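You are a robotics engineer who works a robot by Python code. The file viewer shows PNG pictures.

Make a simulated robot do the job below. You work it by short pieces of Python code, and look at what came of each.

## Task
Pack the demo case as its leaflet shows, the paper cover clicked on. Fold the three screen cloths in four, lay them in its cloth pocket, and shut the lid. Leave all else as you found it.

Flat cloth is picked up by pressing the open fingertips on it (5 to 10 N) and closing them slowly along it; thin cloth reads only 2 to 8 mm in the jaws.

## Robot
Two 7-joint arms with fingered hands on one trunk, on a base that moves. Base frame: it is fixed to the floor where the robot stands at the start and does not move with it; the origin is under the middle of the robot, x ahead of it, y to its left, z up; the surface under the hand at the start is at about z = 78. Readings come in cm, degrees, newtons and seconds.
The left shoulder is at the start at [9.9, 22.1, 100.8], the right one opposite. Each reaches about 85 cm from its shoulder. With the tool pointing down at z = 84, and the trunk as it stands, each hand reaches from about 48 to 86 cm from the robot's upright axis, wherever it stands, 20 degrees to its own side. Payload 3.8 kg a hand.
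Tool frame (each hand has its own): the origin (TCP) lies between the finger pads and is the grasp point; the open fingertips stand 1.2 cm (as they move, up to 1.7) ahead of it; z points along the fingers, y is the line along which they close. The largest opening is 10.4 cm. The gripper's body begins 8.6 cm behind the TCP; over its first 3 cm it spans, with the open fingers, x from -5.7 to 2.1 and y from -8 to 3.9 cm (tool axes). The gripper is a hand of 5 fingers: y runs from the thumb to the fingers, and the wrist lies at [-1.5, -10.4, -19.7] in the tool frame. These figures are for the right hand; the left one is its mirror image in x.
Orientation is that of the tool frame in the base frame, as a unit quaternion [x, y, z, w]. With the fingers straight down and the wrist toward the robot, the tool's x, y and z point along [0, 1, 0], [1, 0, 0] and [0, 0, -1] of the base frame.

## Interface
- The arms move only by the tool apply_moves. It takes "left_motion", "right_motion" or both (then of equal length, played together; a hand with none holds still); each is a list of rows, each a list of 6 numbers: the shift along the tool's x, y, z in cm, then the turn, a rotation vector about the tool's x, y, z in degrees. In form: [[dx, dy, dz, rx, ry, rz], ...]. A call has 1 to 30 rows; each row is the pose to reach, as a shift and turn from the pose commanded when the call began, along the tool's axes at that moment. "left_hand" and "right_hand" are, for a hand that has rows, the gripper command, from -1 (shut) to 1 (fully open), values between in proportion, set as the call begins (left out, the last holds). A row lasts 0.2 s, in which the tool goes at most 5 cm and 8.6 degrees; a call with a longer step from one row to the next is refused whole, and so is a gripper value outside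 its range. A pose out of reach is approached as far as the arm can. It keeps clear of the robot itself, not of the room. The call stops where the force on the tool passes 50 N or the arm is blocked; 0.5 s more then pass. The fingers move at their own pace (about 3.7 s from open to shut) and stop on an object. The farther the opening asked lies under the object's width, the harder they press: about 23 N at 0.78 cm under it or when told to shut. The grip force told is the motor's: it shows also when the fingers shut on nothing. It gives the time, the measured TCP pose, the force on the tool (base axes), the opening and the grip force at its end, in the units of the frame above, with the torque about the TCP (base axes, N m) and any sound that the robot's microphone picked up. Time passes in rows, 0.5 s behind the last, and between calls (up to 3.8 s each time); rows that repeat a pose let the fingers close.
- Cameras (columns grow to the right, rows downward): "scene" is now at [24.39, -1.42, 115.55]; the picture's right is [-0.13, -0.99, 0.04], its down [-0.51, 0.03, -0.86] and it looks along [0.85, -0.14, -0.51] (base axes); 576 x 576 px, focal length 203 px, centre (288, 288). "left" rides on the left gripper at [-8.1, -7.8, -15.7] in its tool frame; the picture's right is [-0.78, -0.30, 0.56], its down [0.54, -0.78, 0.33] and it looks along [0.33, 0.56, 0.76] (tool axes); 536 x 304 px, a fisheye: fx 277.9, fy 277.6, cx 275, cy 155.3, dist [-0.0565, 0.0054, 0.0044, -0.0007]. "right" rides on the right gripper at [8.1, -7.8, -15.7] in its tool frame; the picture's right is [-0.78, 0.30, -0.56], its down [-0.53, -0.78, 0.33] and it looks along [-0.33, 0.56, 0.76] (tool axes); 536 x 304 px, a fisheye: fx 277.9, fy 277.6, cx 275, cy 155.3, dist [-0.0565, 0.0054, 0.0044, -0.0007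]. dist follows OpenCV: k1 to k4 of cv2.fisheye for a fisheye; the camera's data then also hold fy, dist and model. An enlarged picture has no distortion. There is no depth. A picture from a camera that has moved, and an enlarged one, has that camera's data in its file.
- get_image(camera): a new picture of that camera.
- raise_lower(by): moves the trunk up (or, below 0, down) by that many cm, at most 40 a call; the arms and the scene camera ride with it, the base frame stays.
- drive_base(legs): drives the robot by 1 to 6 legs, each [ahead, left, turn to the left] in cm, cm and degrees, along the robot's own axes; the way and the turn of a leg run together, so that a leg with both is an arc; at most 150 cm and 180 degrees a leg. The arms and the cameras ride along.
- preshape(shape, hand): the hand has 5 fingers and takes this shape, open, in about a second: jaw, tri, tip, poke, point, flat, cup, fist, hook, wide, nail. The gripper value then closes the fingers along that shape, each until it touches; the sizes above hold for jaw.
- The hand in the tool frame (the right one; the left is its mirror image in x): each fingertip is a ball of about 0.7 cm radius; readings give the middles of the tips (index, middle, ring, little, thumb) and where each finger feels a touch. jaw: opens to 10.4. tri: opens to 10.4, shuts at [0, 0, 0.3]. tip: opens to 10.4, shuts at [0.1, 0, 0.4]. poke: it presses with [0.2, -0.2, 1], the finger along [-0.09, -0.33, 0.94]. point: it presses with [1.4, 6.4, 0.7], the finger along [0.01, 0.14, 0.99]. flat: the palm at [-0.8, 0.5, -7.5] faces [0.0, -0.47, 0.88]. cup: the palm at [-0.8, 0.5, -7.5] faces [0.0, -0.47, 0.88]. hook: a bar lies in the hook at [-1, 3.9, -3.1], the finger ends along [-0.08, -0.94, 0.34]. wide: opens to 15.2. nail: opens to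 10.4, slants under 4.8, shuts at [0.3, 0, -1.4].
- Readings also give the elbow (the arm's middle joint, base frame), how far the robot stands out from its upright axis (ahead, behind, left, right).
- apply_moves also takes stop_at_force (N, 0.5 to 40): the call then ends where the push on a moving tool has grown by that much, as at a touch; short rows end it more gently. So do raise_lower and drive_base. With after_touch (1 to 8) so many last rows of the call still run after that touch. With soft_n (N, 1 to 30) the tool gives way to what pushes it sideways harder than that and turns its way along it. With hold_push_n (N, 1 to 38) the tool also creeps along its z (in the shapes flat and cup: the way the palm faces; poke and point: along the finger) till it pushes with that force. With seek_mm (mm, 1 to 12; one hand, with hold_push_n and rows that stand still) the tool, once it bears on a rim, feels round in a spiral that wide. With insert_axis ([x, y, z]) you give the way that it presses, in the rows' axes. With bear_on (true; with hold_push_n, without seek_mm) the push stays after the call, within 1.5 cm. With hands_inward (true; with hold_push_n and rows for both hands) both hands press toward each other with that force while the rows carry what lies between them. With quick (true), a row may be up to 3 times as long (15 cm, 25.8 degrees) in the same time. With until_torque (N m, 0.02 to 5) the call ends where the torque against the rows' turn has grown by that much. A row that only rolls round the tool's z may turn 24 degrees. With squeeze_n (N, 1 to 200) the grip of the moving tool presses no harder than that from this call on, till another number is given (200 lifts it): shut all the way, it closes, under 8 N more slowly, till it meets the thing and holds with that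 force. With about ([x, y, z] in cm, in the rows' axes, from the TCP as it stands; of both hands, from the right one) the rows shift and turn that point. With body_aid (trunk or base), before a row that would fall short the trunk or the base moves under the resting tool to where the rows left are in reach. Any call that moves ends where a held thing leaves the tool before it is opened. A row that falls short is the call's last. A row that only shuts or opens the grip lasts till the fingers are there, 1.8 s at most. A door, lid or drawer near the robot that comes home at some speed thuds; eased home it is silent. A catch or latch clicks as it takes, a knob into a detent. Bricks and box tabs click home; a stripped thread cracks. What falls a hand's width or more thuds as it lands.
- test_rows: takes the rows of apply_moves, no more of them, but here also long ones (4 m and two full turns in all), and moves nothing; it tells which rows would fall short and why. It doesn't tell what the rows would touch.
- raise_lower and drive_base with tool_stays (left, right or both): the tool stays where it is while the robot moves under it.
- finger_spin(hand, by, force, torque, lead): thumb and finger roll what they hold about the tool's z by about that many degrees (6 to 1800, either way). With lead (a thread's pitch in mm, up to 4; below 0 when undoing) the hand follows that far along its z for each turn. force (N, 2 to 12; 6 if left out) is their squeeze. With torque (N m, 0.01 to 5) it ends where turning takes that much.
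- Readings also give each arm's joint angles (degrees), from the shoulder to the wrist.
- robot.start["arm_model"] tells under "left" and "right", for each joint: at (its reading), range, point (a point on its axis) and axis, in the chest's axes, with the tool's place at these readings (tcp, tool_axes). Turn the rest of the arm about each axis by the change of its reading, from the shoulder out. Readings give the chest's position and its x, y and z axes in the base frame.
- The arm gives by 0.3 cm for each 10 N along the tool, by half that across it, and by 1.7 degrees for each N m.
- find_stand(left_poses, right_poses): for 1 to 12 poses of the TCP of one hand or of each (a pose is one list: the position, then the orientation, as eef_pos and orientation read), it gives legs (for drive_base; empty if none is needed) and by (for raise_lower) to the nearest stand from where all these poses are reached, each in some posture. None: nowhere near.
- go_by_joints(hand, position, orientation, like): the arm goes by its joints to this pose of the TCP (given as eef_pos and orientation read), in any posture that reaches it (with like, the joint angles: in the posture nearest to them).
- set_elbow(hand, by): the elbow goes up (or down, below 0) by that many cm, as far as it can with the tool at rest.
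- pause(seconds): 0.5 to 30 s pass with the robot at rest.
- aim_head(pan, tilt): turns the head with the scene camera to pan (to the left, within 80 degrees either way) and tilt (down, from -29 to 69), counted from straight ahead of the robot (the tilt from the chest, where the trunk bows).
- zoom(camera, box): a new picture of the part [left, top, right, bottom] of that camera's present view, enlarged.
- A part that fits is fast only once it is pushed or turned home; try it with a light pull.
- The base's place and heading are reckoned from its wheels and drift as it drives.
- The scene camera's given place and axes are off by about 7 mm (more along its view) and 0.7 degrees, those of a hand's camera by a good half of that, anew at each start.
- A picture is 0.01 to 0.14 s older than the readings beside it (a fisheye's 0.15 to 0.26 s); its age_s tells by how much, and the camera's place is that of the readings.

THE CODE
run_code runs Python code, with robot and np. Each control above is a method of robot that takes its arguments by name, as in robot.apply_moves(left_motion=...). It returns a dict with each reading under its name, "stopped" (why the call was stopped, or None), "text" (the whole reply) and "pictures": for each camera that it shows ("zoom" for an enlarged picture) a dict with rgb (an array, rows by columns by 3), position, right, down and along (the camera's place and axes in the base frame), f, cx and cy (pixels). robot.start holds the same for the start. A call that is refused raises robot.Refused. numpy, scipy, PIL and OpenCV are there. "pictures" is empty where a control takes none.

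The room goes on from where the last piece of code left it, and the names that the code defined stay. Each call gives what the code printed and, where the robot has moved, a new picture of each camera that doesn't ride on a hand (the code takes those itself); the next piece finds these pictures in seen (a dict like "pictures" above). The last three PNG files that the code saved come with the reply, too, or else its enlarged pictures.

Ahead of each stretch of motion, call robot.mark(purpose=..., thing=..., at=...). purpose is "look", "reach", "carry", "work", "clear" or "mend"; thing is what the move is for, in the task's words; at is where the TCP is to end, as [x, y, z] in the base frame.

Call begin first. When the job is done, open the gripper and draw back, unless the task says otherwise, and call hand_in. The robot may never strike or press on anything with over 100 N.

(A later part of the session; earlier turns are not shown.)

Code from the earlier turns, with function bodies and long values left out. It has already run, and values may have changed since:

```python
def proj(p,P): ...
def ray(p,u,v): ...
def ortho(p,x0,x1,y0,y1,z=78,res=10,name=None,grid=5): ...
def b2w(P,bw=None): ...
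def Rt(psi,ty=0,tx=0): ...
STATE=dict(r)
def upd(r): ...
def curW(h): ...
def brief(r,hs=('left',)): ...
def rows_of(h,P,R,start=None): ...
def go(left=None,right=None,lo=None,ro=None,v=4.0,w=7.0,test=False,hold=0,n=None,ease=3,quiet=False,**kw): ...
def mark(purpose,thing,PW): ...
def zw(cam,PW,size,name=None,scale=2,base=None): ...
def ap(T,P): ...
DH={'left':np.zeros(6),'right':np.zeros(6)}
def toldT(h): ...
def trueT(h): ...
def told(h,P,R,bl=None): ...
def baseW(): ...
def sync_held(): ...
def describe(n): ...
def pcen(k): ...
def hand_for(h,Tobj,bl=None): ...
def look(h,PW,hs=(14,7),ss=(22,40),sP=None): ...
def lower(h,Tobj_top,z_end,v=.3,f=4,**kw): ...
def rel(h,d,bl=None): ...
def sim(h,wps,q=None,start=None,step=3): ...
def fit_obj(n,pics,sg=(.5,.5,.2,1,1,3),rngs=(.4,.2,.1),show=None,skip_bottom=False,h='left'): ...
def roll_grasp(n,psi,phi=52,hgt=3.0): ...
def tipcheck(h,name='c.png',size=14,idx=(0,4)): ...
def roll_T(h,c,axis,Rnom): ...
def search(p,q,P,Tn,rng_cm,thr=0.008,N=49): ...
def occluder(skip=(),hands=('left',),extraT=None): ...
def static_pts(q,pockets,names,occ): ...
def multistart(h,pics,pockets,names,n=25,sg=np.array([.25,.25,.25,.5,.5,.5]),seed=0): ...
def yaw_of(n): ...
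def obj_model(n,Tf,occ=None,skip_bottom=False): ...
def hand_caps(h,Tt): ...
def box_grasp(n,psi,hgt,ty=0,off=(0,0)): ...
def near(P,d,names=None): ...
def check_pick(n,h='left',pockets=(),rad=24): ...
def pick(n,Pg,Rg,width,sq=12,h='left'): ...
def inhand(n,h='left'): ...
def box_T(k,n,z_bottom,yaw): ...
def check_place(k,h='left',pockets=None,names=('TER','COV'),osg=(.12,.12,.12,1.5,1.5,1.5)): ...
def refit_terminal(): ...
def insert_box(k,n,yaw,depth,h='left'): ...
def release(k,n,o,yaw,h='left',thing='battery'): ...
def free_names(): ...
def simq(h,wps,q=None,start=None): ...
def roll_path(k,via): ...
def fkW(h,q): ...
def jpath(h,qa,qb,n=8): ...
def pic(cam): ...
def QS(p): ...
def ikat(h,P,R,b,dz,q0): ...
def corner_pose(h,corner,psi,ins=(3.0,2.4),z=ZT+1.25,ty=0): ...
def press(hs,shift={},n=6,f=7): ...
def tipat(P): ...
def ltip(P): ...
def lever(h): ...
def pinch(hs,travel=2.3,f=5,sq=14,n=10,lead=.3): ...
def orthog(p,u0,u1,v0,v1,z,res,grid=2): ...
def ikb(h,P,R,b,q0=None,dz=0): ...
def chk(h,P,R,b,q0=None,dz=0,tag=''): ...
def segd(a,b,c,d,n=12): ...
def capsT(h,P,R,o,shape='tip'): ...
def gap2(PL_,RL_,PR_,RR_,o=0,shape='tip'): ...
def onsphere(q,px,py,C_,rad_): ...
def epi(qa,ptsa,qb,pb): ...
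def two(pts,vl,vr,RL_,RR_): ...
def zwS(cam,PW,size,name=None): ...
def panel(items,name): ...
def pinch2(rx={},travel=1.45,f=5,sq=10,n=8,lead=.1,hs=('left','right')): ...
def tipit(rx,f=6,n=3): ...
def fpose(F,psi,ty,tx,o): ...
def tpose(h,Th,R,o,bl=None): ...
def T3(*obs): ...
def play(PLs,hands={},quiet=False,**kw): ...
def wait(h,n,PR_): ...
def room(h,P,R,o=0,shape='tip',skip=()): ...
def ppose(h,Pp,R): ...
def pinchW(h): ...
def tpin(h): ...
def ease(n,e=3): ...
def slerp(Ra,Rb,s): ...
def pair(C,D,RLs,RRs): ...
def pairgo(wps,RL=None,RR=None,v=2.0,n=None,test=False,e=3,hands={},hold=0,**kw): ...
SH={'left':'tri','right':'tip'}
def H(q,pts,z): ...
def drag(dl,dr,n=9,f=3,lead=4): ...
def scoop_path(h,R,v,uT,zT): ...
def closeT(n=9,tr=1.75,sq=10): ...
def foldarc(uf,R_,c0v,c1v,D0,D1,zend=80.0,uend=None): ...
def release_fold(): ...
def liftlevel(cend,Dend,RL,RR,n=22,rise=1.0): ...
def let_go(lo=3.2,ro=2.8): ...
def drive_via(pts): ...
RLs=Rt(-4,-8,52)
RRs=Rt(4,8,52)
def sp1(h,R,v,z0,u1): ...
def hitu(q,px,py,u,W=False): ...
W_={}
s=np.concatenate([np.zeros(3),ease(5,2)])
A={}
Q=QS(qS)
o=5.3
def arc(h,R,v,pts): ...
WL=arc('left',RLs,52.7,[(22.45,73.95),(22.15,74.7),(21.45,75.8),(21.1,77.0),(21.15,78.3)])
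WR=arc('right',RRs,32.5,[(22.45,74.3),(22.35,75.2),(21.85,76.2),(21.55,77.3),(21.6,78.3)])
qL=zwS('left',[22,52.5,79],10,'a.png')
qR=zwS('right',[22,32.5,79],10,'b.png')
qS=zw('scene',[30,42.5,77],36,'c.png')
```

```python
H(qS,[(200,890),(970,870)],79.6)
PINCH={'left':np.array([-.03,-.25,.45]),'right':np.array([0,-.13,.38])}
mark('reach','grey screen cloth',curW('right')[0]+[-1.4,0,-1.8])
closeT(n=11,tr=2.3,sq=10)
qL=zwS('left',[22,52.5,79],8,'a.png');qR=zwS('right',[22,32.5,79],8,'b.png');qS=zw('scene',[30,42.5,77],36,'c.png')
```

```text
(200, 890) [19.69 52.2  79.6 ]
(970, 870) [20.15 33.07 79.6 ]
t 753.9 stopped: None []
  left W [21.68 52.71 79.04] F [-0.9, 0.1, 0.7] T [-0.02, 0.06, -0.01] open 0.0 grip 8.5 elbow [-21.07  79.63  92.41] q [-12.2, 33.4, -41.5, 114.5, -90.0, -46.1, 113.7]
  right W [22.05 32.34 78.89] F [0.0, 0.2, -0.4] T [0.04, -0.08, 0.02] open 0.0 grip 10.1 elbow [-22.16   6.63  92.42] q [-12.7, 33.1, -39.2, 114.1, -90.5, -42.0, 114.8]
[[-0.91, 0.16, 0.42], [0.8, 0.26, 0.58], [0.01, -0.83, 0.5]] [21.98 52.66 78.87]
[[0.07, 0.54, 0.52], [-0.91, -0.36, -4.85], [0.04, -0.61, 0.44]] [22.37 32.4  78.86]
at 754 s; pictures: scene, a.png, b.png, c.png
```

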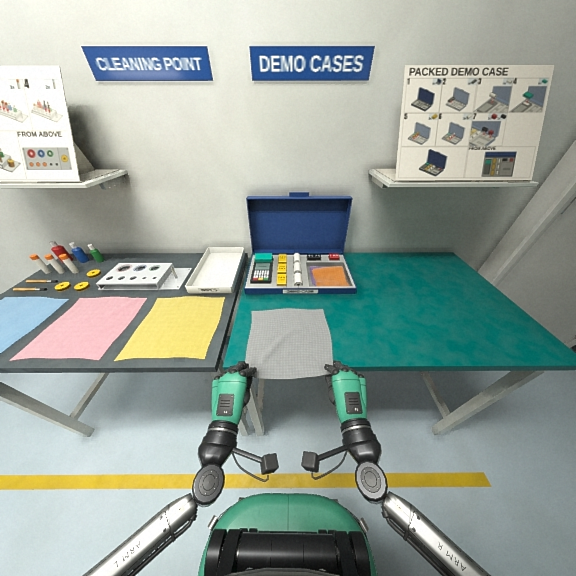

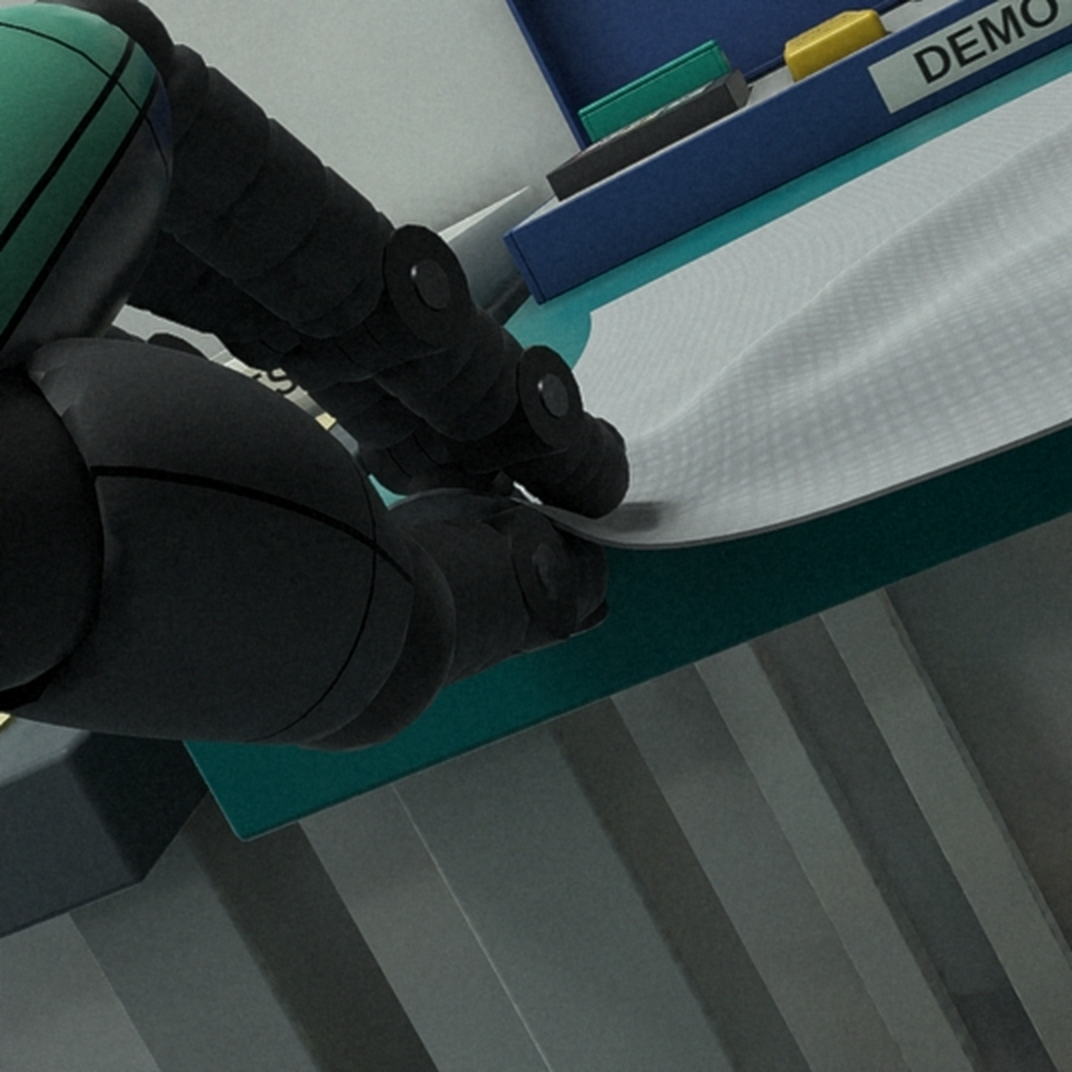

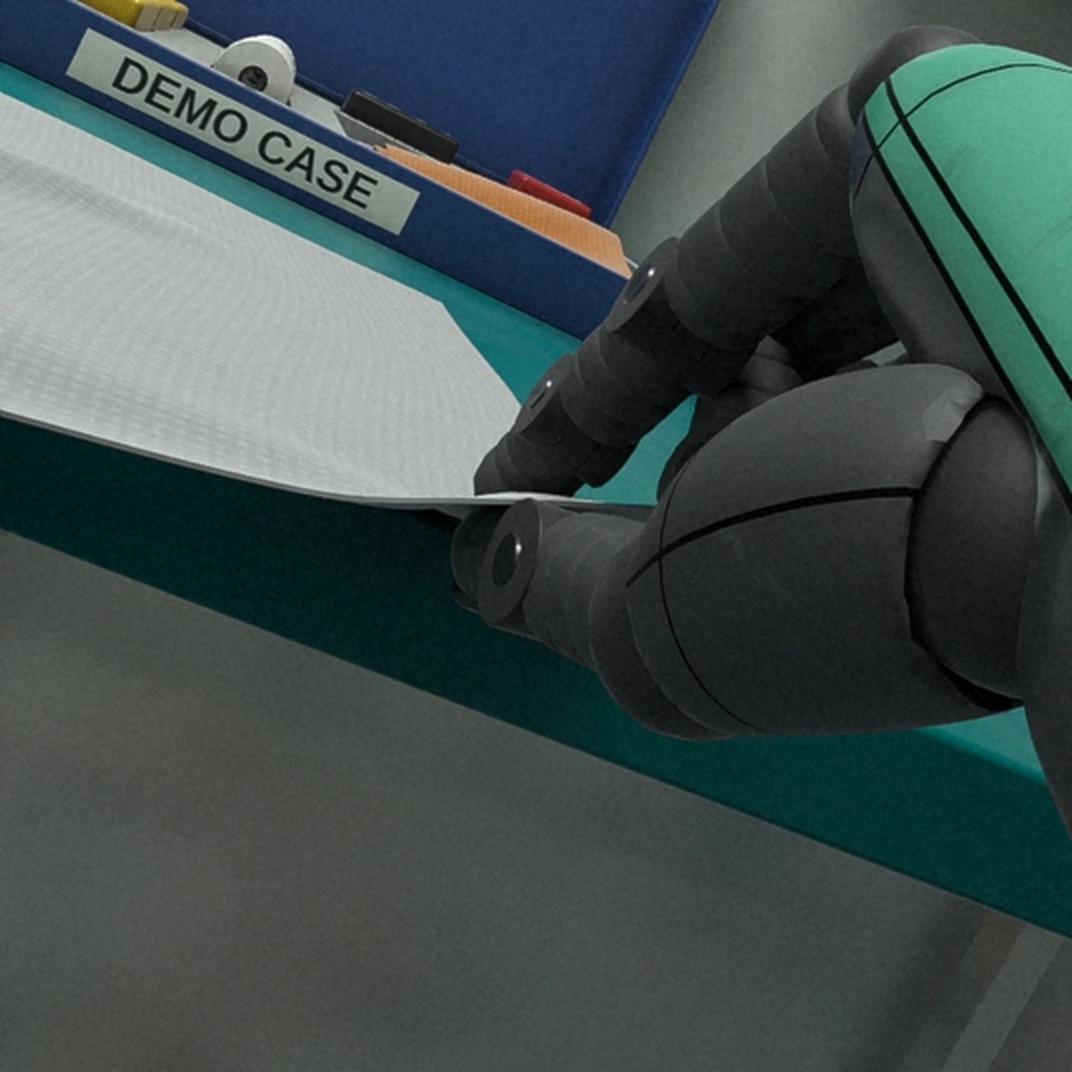

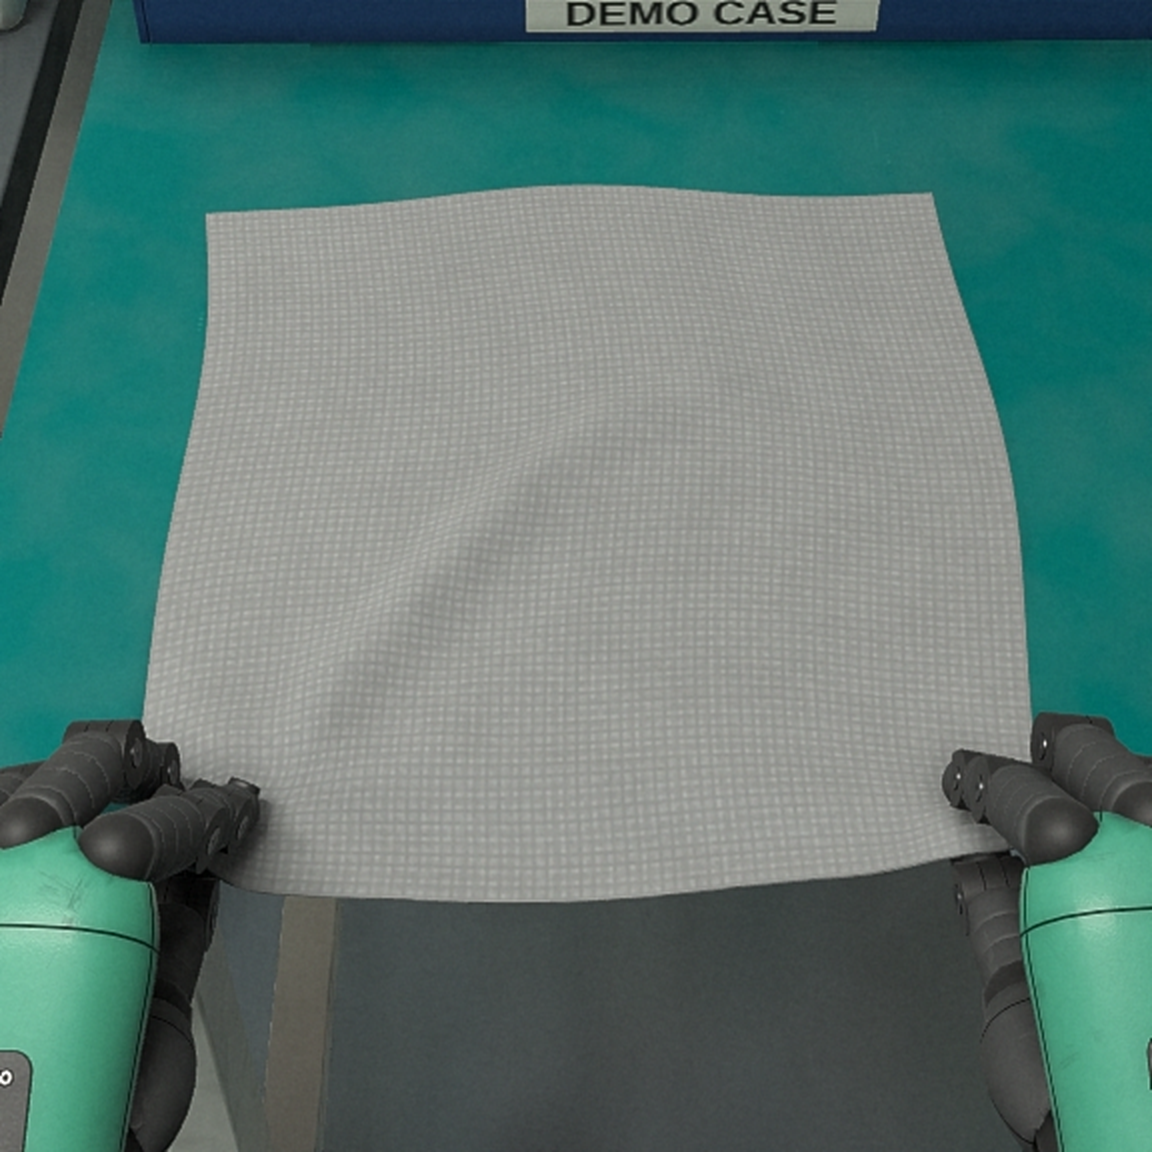

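```python
H(qS,[(206,213),(932,193),(580,185)],78.2)
a,b=pinchW('left'),pinchW('right')
far=44.3
wp=foldarc(far-12.45,9.8,(a[1]+b[1])/2,42.95,a-b,[-.65,20.4,0],80.05,far-3.0)
PP=pairgo(wp,Rt(-2,-8,-4),Rt(2,8,-4),v=1.5,test=True)
```

```text
(206, 213) [43.76 55.47 78.2 ]
(932, 193) [44.62 30.61 78.2 ]
(580, 185) [45.03 42.72 78.2 ]
22 rows; span 20.26 20.41 gap 1.1 room [(0.0, 5, [21.5, 52.8, 78.1]), (-0.1, 5, [22.0, 32.5, 78.1])]
every row is in reach
left
at 754 s; pictures: scene
```

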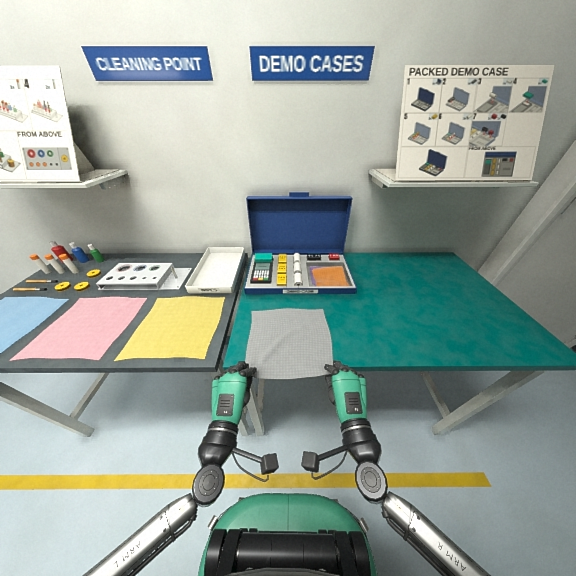

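```python
mark('work','grey screen cloth',PP['right'][0][-1])
r=pairgo(wp,Rt(-2,-8,-4),Rt(2,8,-4),v=1.5,hold=1)
qL=zwS('left',[41,52.5,79],8,'a.png');qR=zwS('right',[41,32.5,79],8,'b.png');qS=zw('scene',[38,42.5,78],30)
ortho(QS(qS),26,50,26,60,78.3,28,'c.png',2);
```

```text
t 759.4 stopped: None []
  left W [41.13 53.15 80.12] F [-0.1, -0.3, 0.3] T [0.02, 0.0, 0.03] open 0.0 grip 9.9 elbow [ 3.46 73.41 96.1 ] q [43.1, 20.3, -36.7, 81.4, 26.0, -68.8, 32.7]
  right W [41.67 32.72 80.08] F [0.0, 0.2, -0.1] T [0.02, -0.01, 0.01] open 0.0 grip 10.3 elbow [ 3.71 12.93 96.81] q [45.6, 18.9, -38.7, 78.0, 27.2, -67.6, 32.1]
pinches [40.94 53.12 80.  ] [41.61 32.77 80.01]
at 760 s; pictures: scene, a.png, b.png, c.png
```

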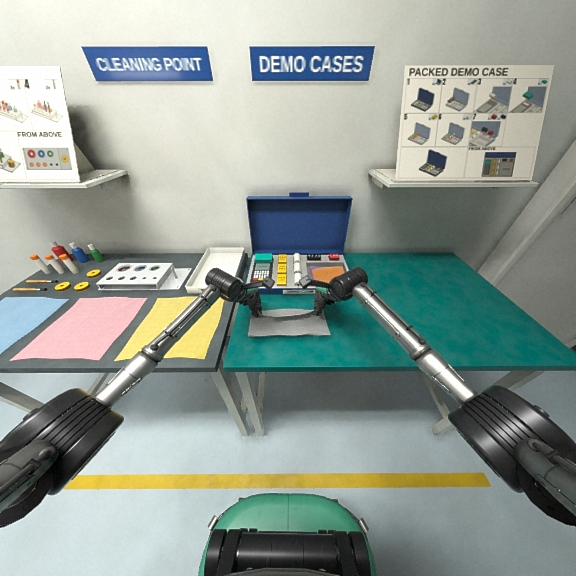

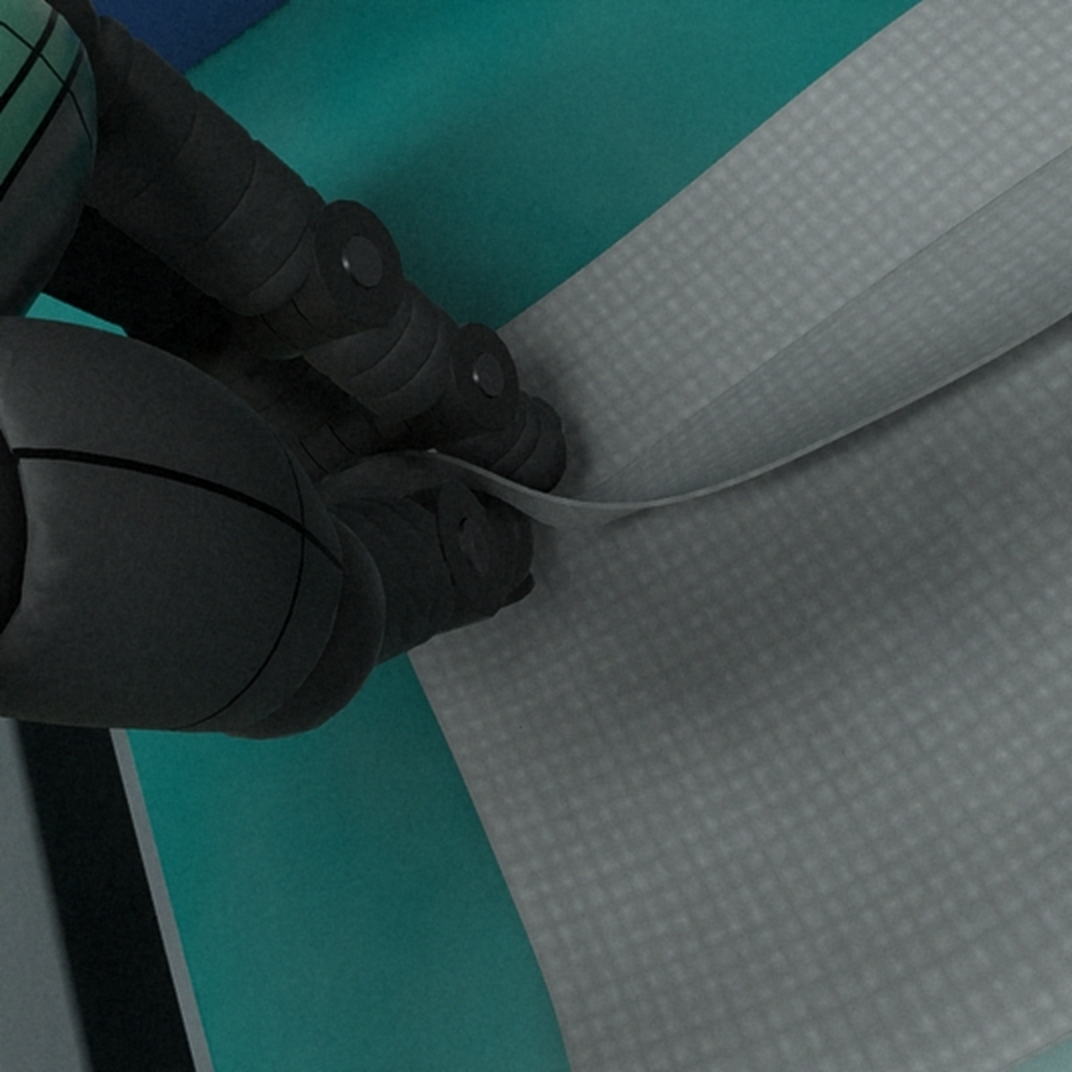

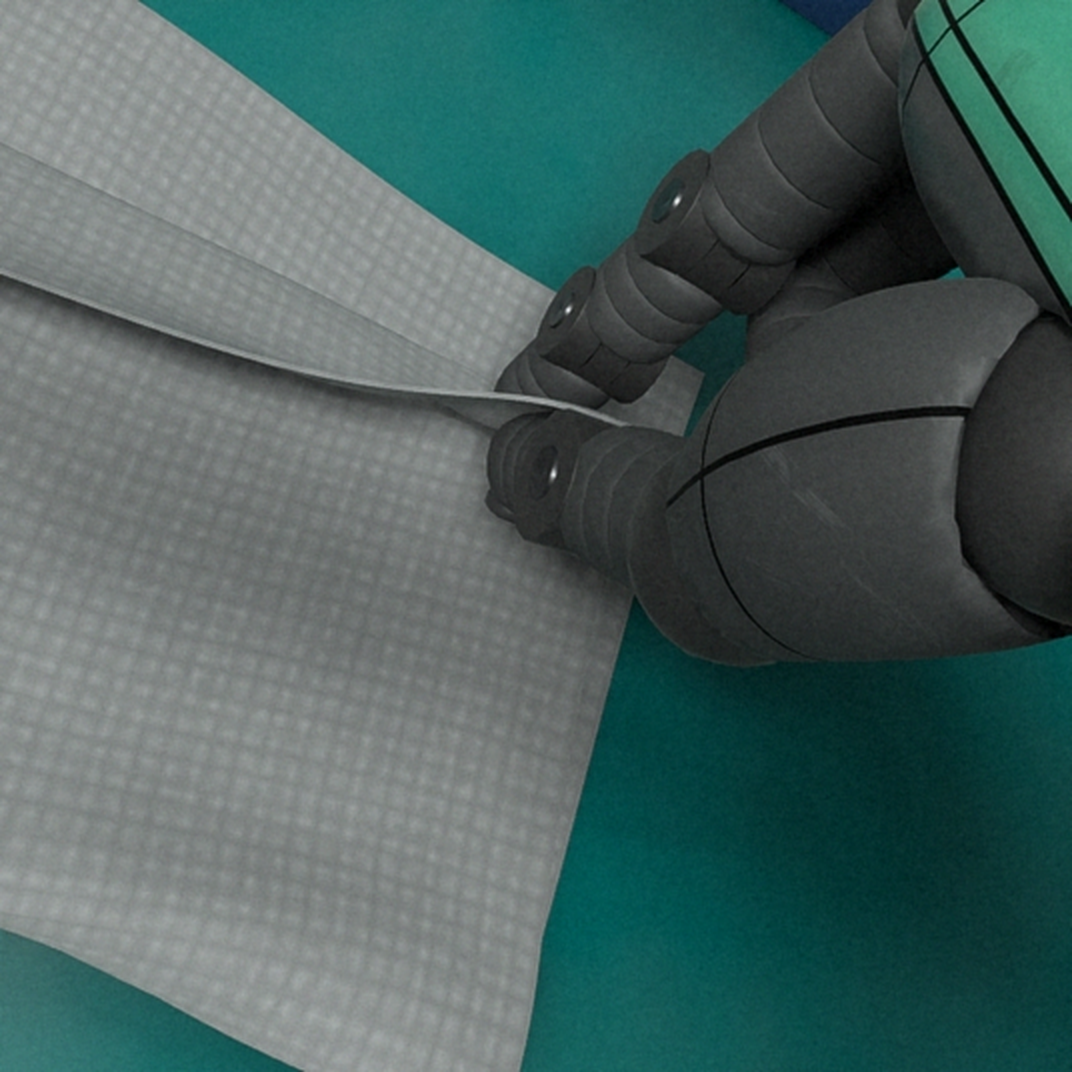

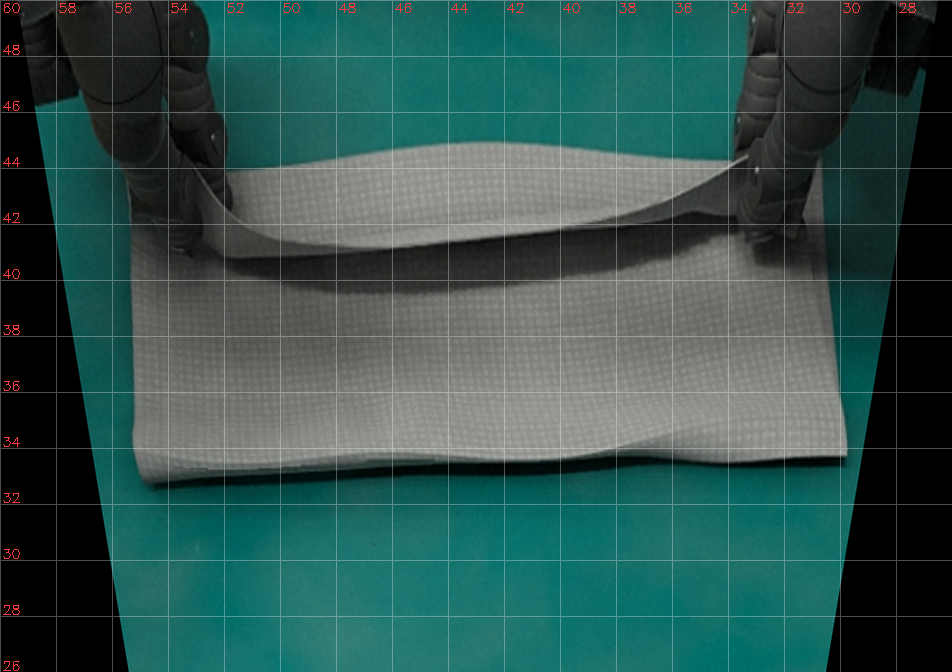

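```python
mark('clear','grey screen cloth',curW('right')[0]+[3.1,0,4.8])
r=release_fold()
qL=zwS('left',[41,52.5,79],10,'a.png');qR=zwS('right',[41,32.5,79],10,'b.png');qS=zw('scene',[38,42.5,78],30)
ortho(QS(qS),26,50,26,60,78.3,28,'c.png',2);
```

```text
t 761.9 stopped: None []
  left W [44.27 53.12 84.9 ] F [-0.2, -0.2, -0.1] T [0.01, -0.03, 0.02] open 3.36 grip 0.0 elbow [ 6.41 72.11 98.51] q [50.6, 17.6, -35.3, 76.1, 28.2, -72.6, 29.9]
  right W [44.82 32.73 84.88] F [0.1, 0.0, -0.2] T [0.01, 0.0, 0.01] open 3.04 grip 0.1 elbow [ 6.5  14.28 99.3 ] q [53.2, 16.0, -37.2, 72.3, 29.4, -71.1, 29.1]
at 762 s; pictures: scene, a.png, b.png, c.png
```

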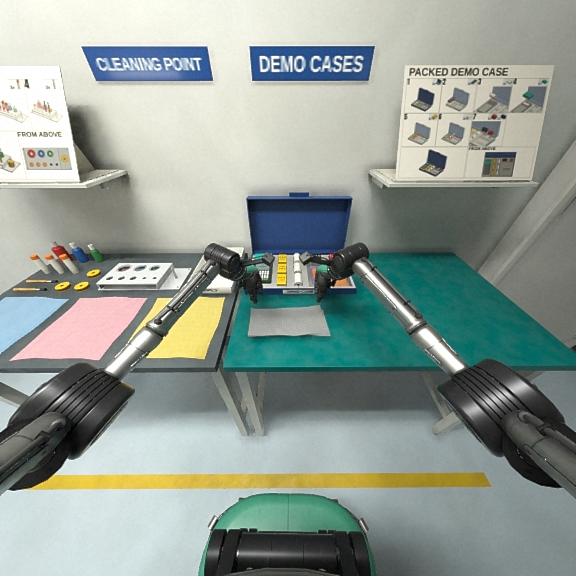

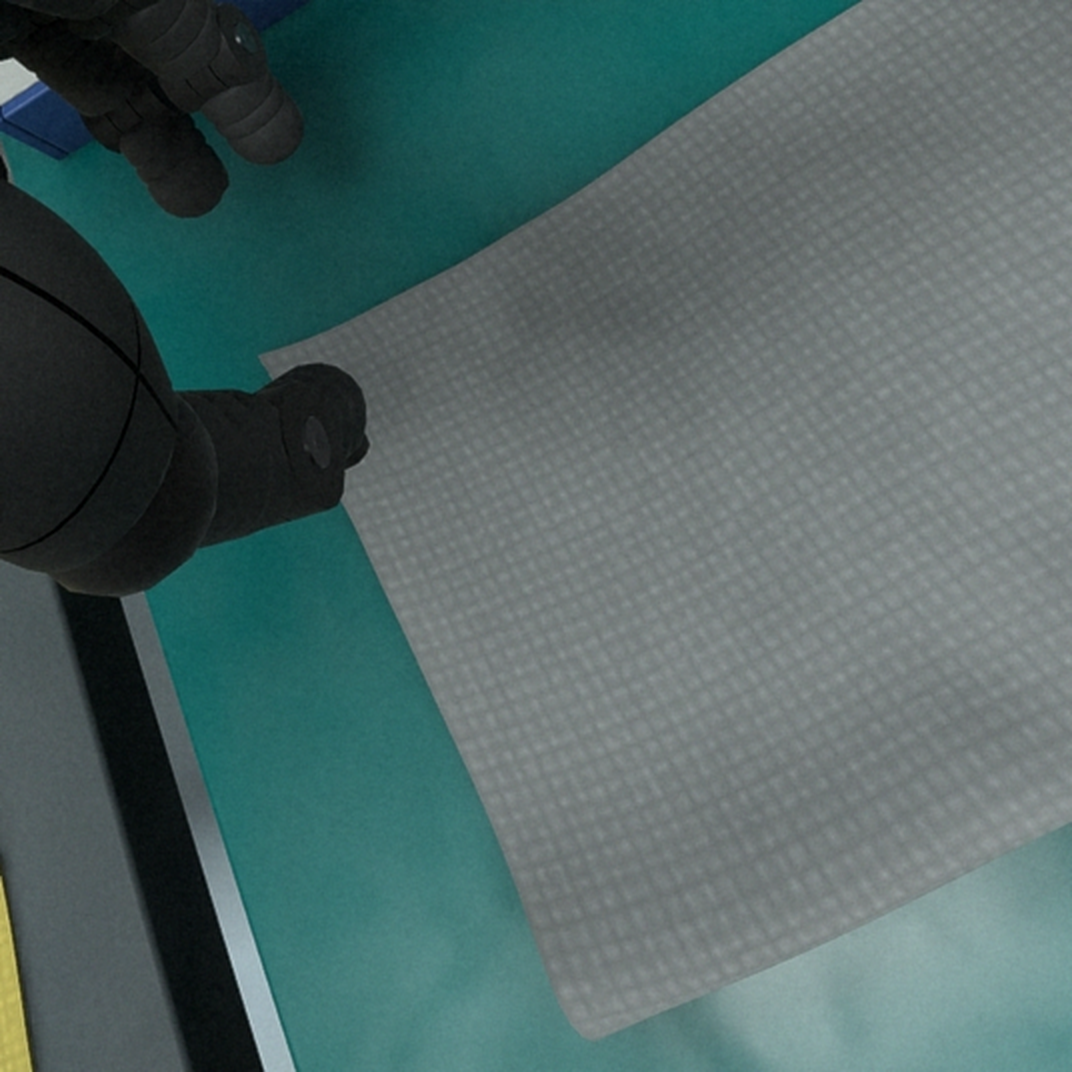

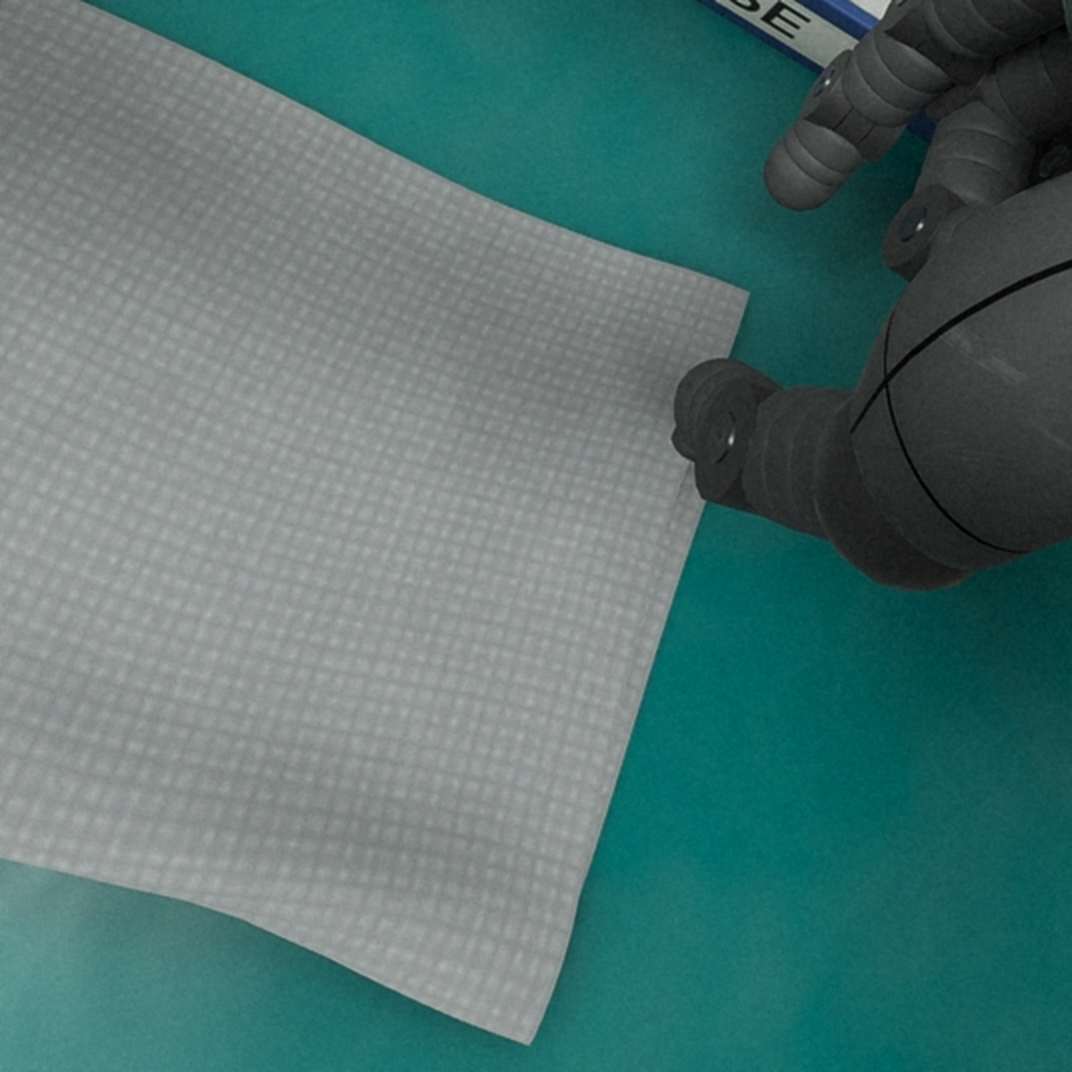

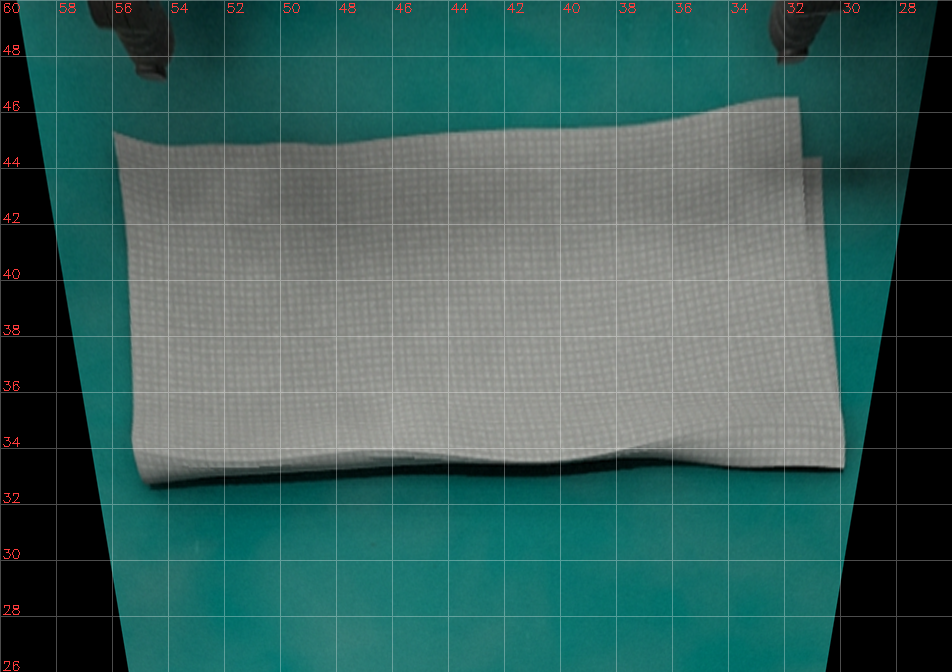

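```python
Q=QS(qS)
def o2p(u,v,z=78.3): return proj(Q,np.array([u,v,z]))*2
def T3w(obs):
    # rays in W: hand cams raw, scene corrected
    A=np.zeros((3,3));b=np.zeros(3);L=[]
    for q,px,py,isW in obs:
        o_=q['position'];d=ray(q,px/2,py/2)
        if not isW: d=b2w(o_+d)-b2w(o_);o_=b2w(o_)
        d=d/np.linalg.norm(d);M=np.eye(3)-np.outer(d,d);A+=M;b+=M@o_;L.append((o_,M))
    X=np.linalg.solve(A,b);print(X.round(2),[np.linalg.norm(M@(X-o_)).round(2) for o_,M in L]);return X
def oc(px,py): return (50-py/28,60-px/28)
T3w([(qL,259,355,0),(Q,*o2p(*oc(113,131)),1)])
T3w([(qR,749,292,0),(Q,*o2p(*oc(798,97)),1)])
T3w([(qL,595,1040,0),(Q,*o2p(*oc(137,462)),1)])
T3w([(qR,530,1045,0),(Q,*o2p(*oc(844,467)),1)])
print(oc(822,157),oc(150,484))
qG=zw('scene',[37,54,78.5],8,'a.png');qX=zwS('right',[35,54,78.5],9,'b.png')
```

```text
[45.15 55.82 78.42] [np.float64(0.11), np.float64(0.11)]
[46.71 31.38 78.17] [np.float64(0.09), np.float64(0.09)]
[32.52 54.63 79.57] [np.float64(0.17), np.float64(0.17)]
[33.34 29.74 78.33] [np.float64(0.12), np.float64(0.12)]
(44.392857142857146, 30.642857142857142) (32.714285714285715, 54.642857142857146)
at 762 s; pictures: a.png, b.png
```

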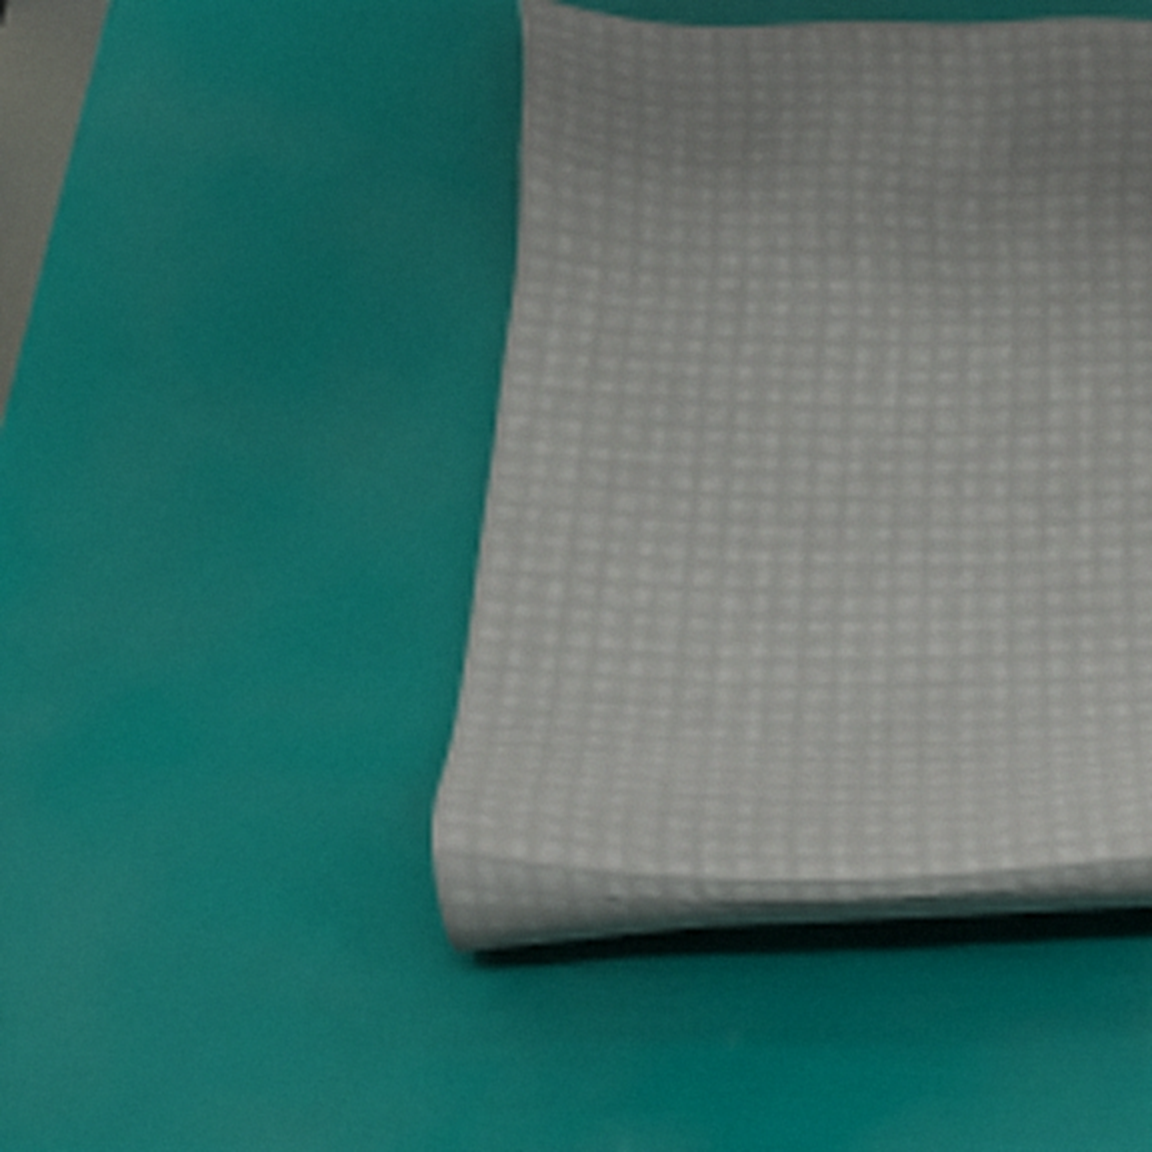

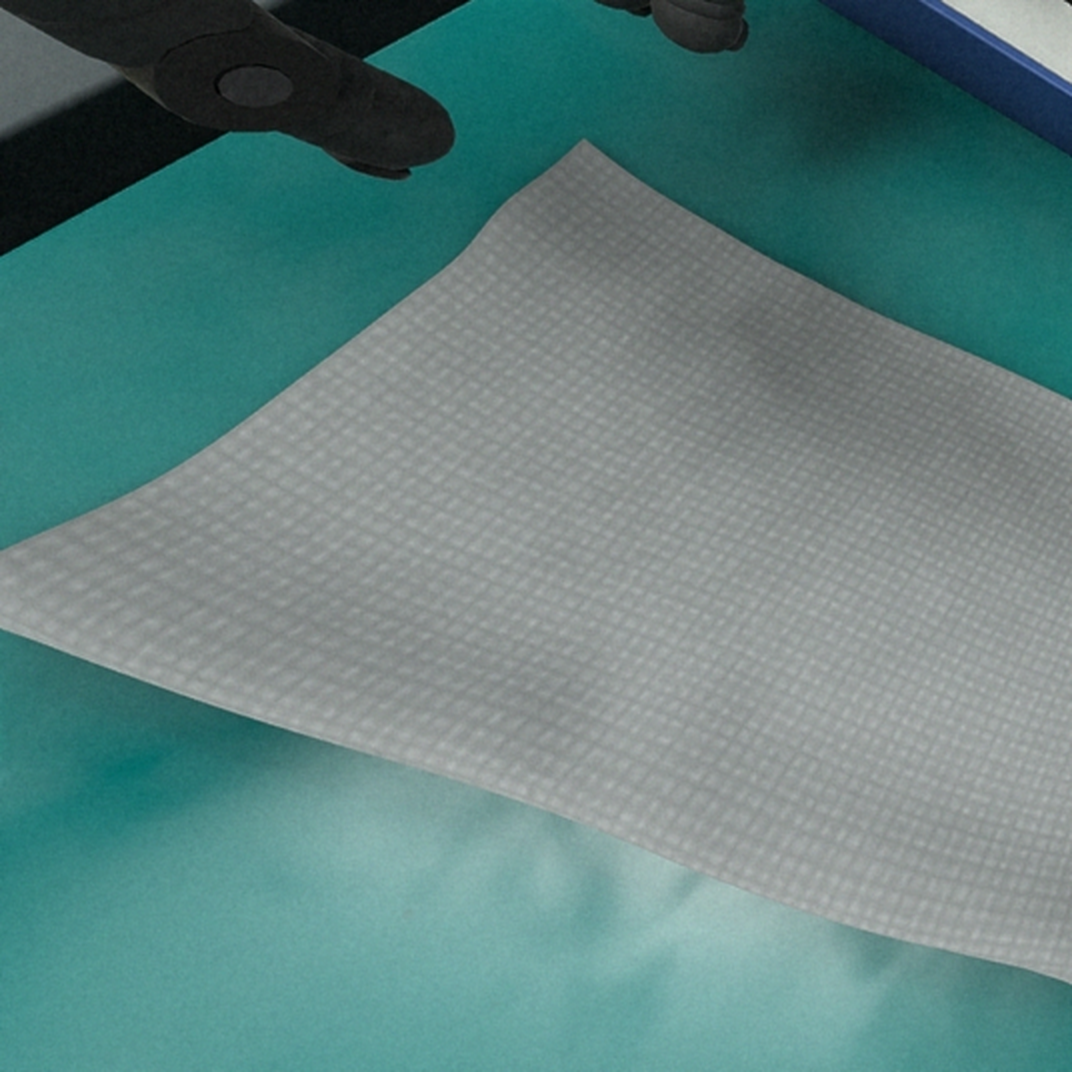

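```python
Gv=53.0
PG=fpose([35.85,Gv,79.2],-4,5,1.0,3.25)
WR=[told('right',PG[0]+[1.0,-2.5,4.0],PG[1],2.0),told('right',PG[0]+[0,0,1.6],PG[1],.6),told('right',*PG)]
WL=[told('left',[39.5,Gv+11,88.2],Rt(9,-42,-1),2.0),told('left',[38,Gv+14.5,87.5],Rt(12,-55,0))]
PL=go(left=WL,right=WR,v=2.4,w=6,test=True)
print([round(gap2(PL['left'][0][i],PL['left'][1][i],PL['right'][0][i],PL['right'][1][i],3.5,'tri')[0],1) for i in range(len(PL['left'][0]))])
for h in PL:
    chk(h,PL[h][0][-1],PL[h][1][-1],baseW()[:2])
    print([round(min(min(a[2],b[2])-r_ for a,b,r_ in capsT(h,p+DH[h][:3],R_,4,SH[h])),1) for p,R_ in zip(*PL[h])])
# neighbour table height
im=zw('scene',[24,62,79],14,'a.png')
```

```text
13 rows: every row is in reach
left 
[np.float64(2.9), np.float64(3.2), np.float64(3.6), np.float64(4.2), np.float64(4.8), np.float64(5.3), np.float64(5.9), np.float64(6.4), np.float64(6.7), np.float64(7.1), np.float64(7.7), np.float64(8.8), np.float64(9.5)]
 l [37.9 67.4 87.2] [ 15.  35.  -0.  93.  75. -49.  22.] err 0.00 m 51 elb [-9. 82. 94.] wr [24. 82. 97.] d 47
[np.float64(83.8), np.float64(84.0), np.float64(84.4), np.float64(84.7), np.float64(85.1), np.float64(85.4), np.float64(85.8), np.float64(86.1), np.float64(86.2), np.float64(86.2), np.float64(86.0), np.float64(85.8), np.float64(85.5)]
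 r [33.3 53.1 79.3] [ 54.   3. -70.  79.  11. -77.  74.] err 0.01 m 26 elb [ 7. 22. 98.] wr [22. 51. 99.] d 52
[np.float64(83.7), np.float64(83.6), np.float64(83.4), np.float64(83.3), np.float64(83.1), np.float64(83.0), np.float64(82.8), np.float64(82.7), np.float64(82.5), np.float64(81.9), np.float64(80.5), np.float64(79.1), np.float64(78.3)]
at 762 s; pictures: scene, a.png
```

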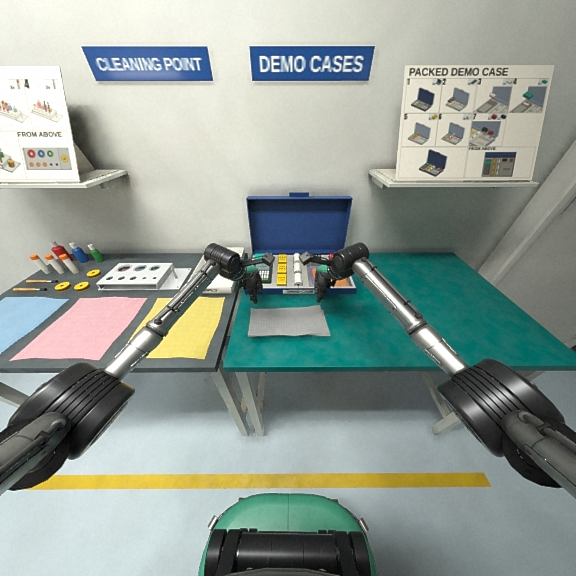

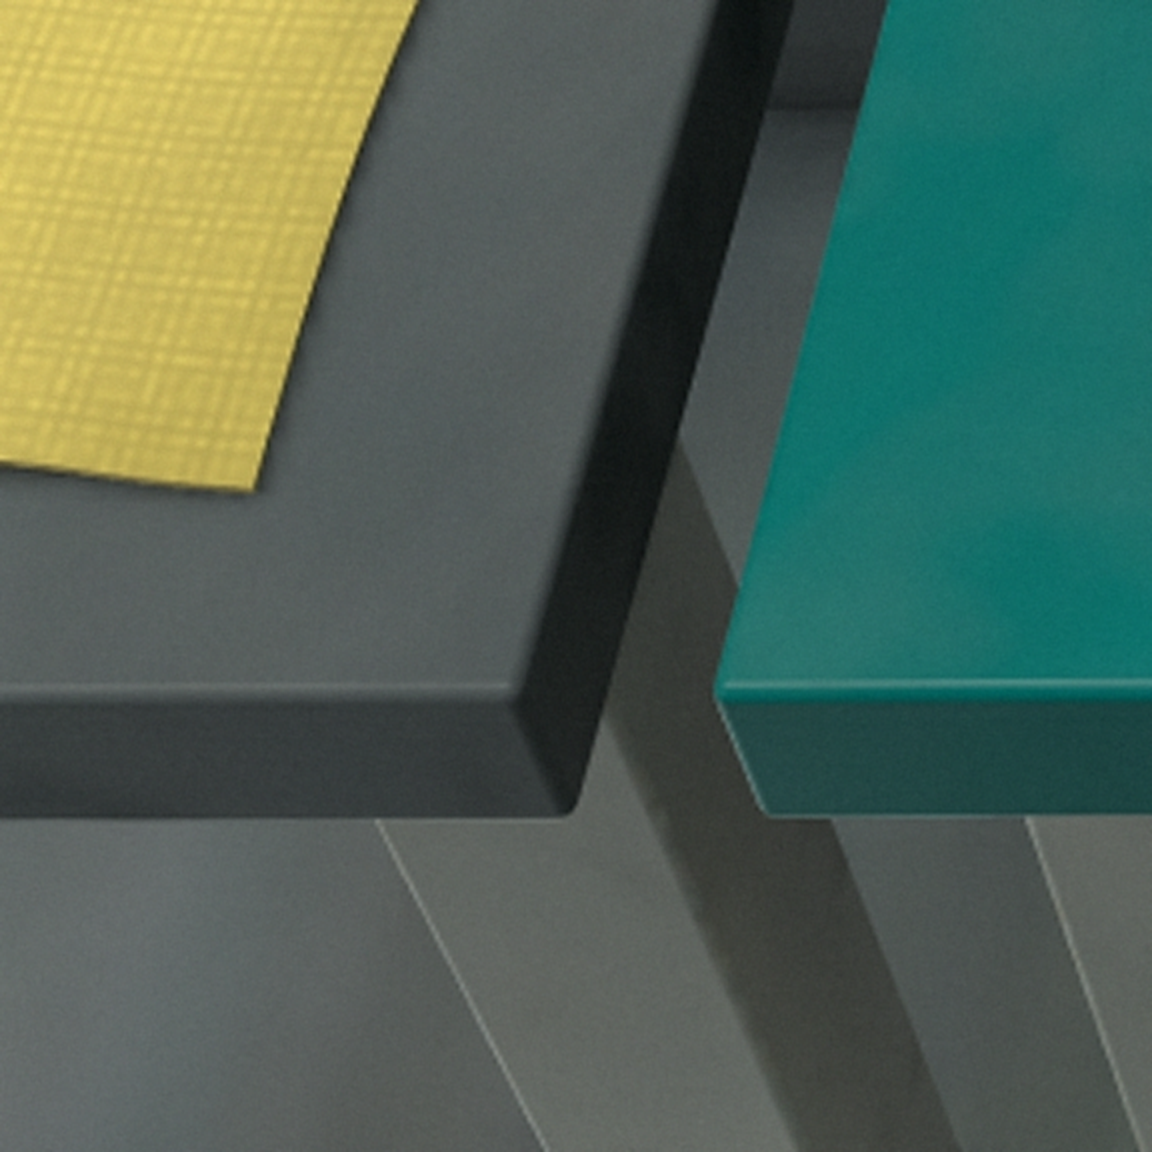

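```python
mark('reach','grey screen cloth',PG[0])
r=go(left=WL,right=WR,lo=4.2,ro=3.25,v=2.4,w=6,squeeze_n=200)
print(ap(trueT('right'),np.array(STATE['right_fingertips'])).round(2).tolist())
qR=zwS('right',[33.5,53,79],7,'a.png');qL=zwS('left',[33.5,53,79],7,'b.png');qS=zw('scene',[35,52,79],12,'c.png')
```

```text
t 765.0 stopped: None []
  left W [37.91 67.51 87.3 ] F [-0.6, -0.4, 0.3] T [0.04, -0.01, 0.12] open 4.02 grip 0.1 elbow [-8.44 80.78 93.29] q [14.9, 32.3, 1.8, 92.7, 72.8, -51.5, 21.2]
  right W [33.28 53.13 79.29] F [-0.1, 0.0, -0.2] T [0.02, -0.03, 0.01] open 3.22 grip 0.1 elbow [ 3.98 23.39 95.6 ] q [46.0, -0.3, -60.1, 78.9, 1.9, -77.9, 65.4]
[[35.67, 52.98, 79.19], [32.85, 51.97, 84.19], [32.44, 50.24, 84.83], [32.14, 48.97, 85.36], [30.9, 53.36, 79.28]]
at 765 s; pictures: scene, a.png, b.png, c.png
```

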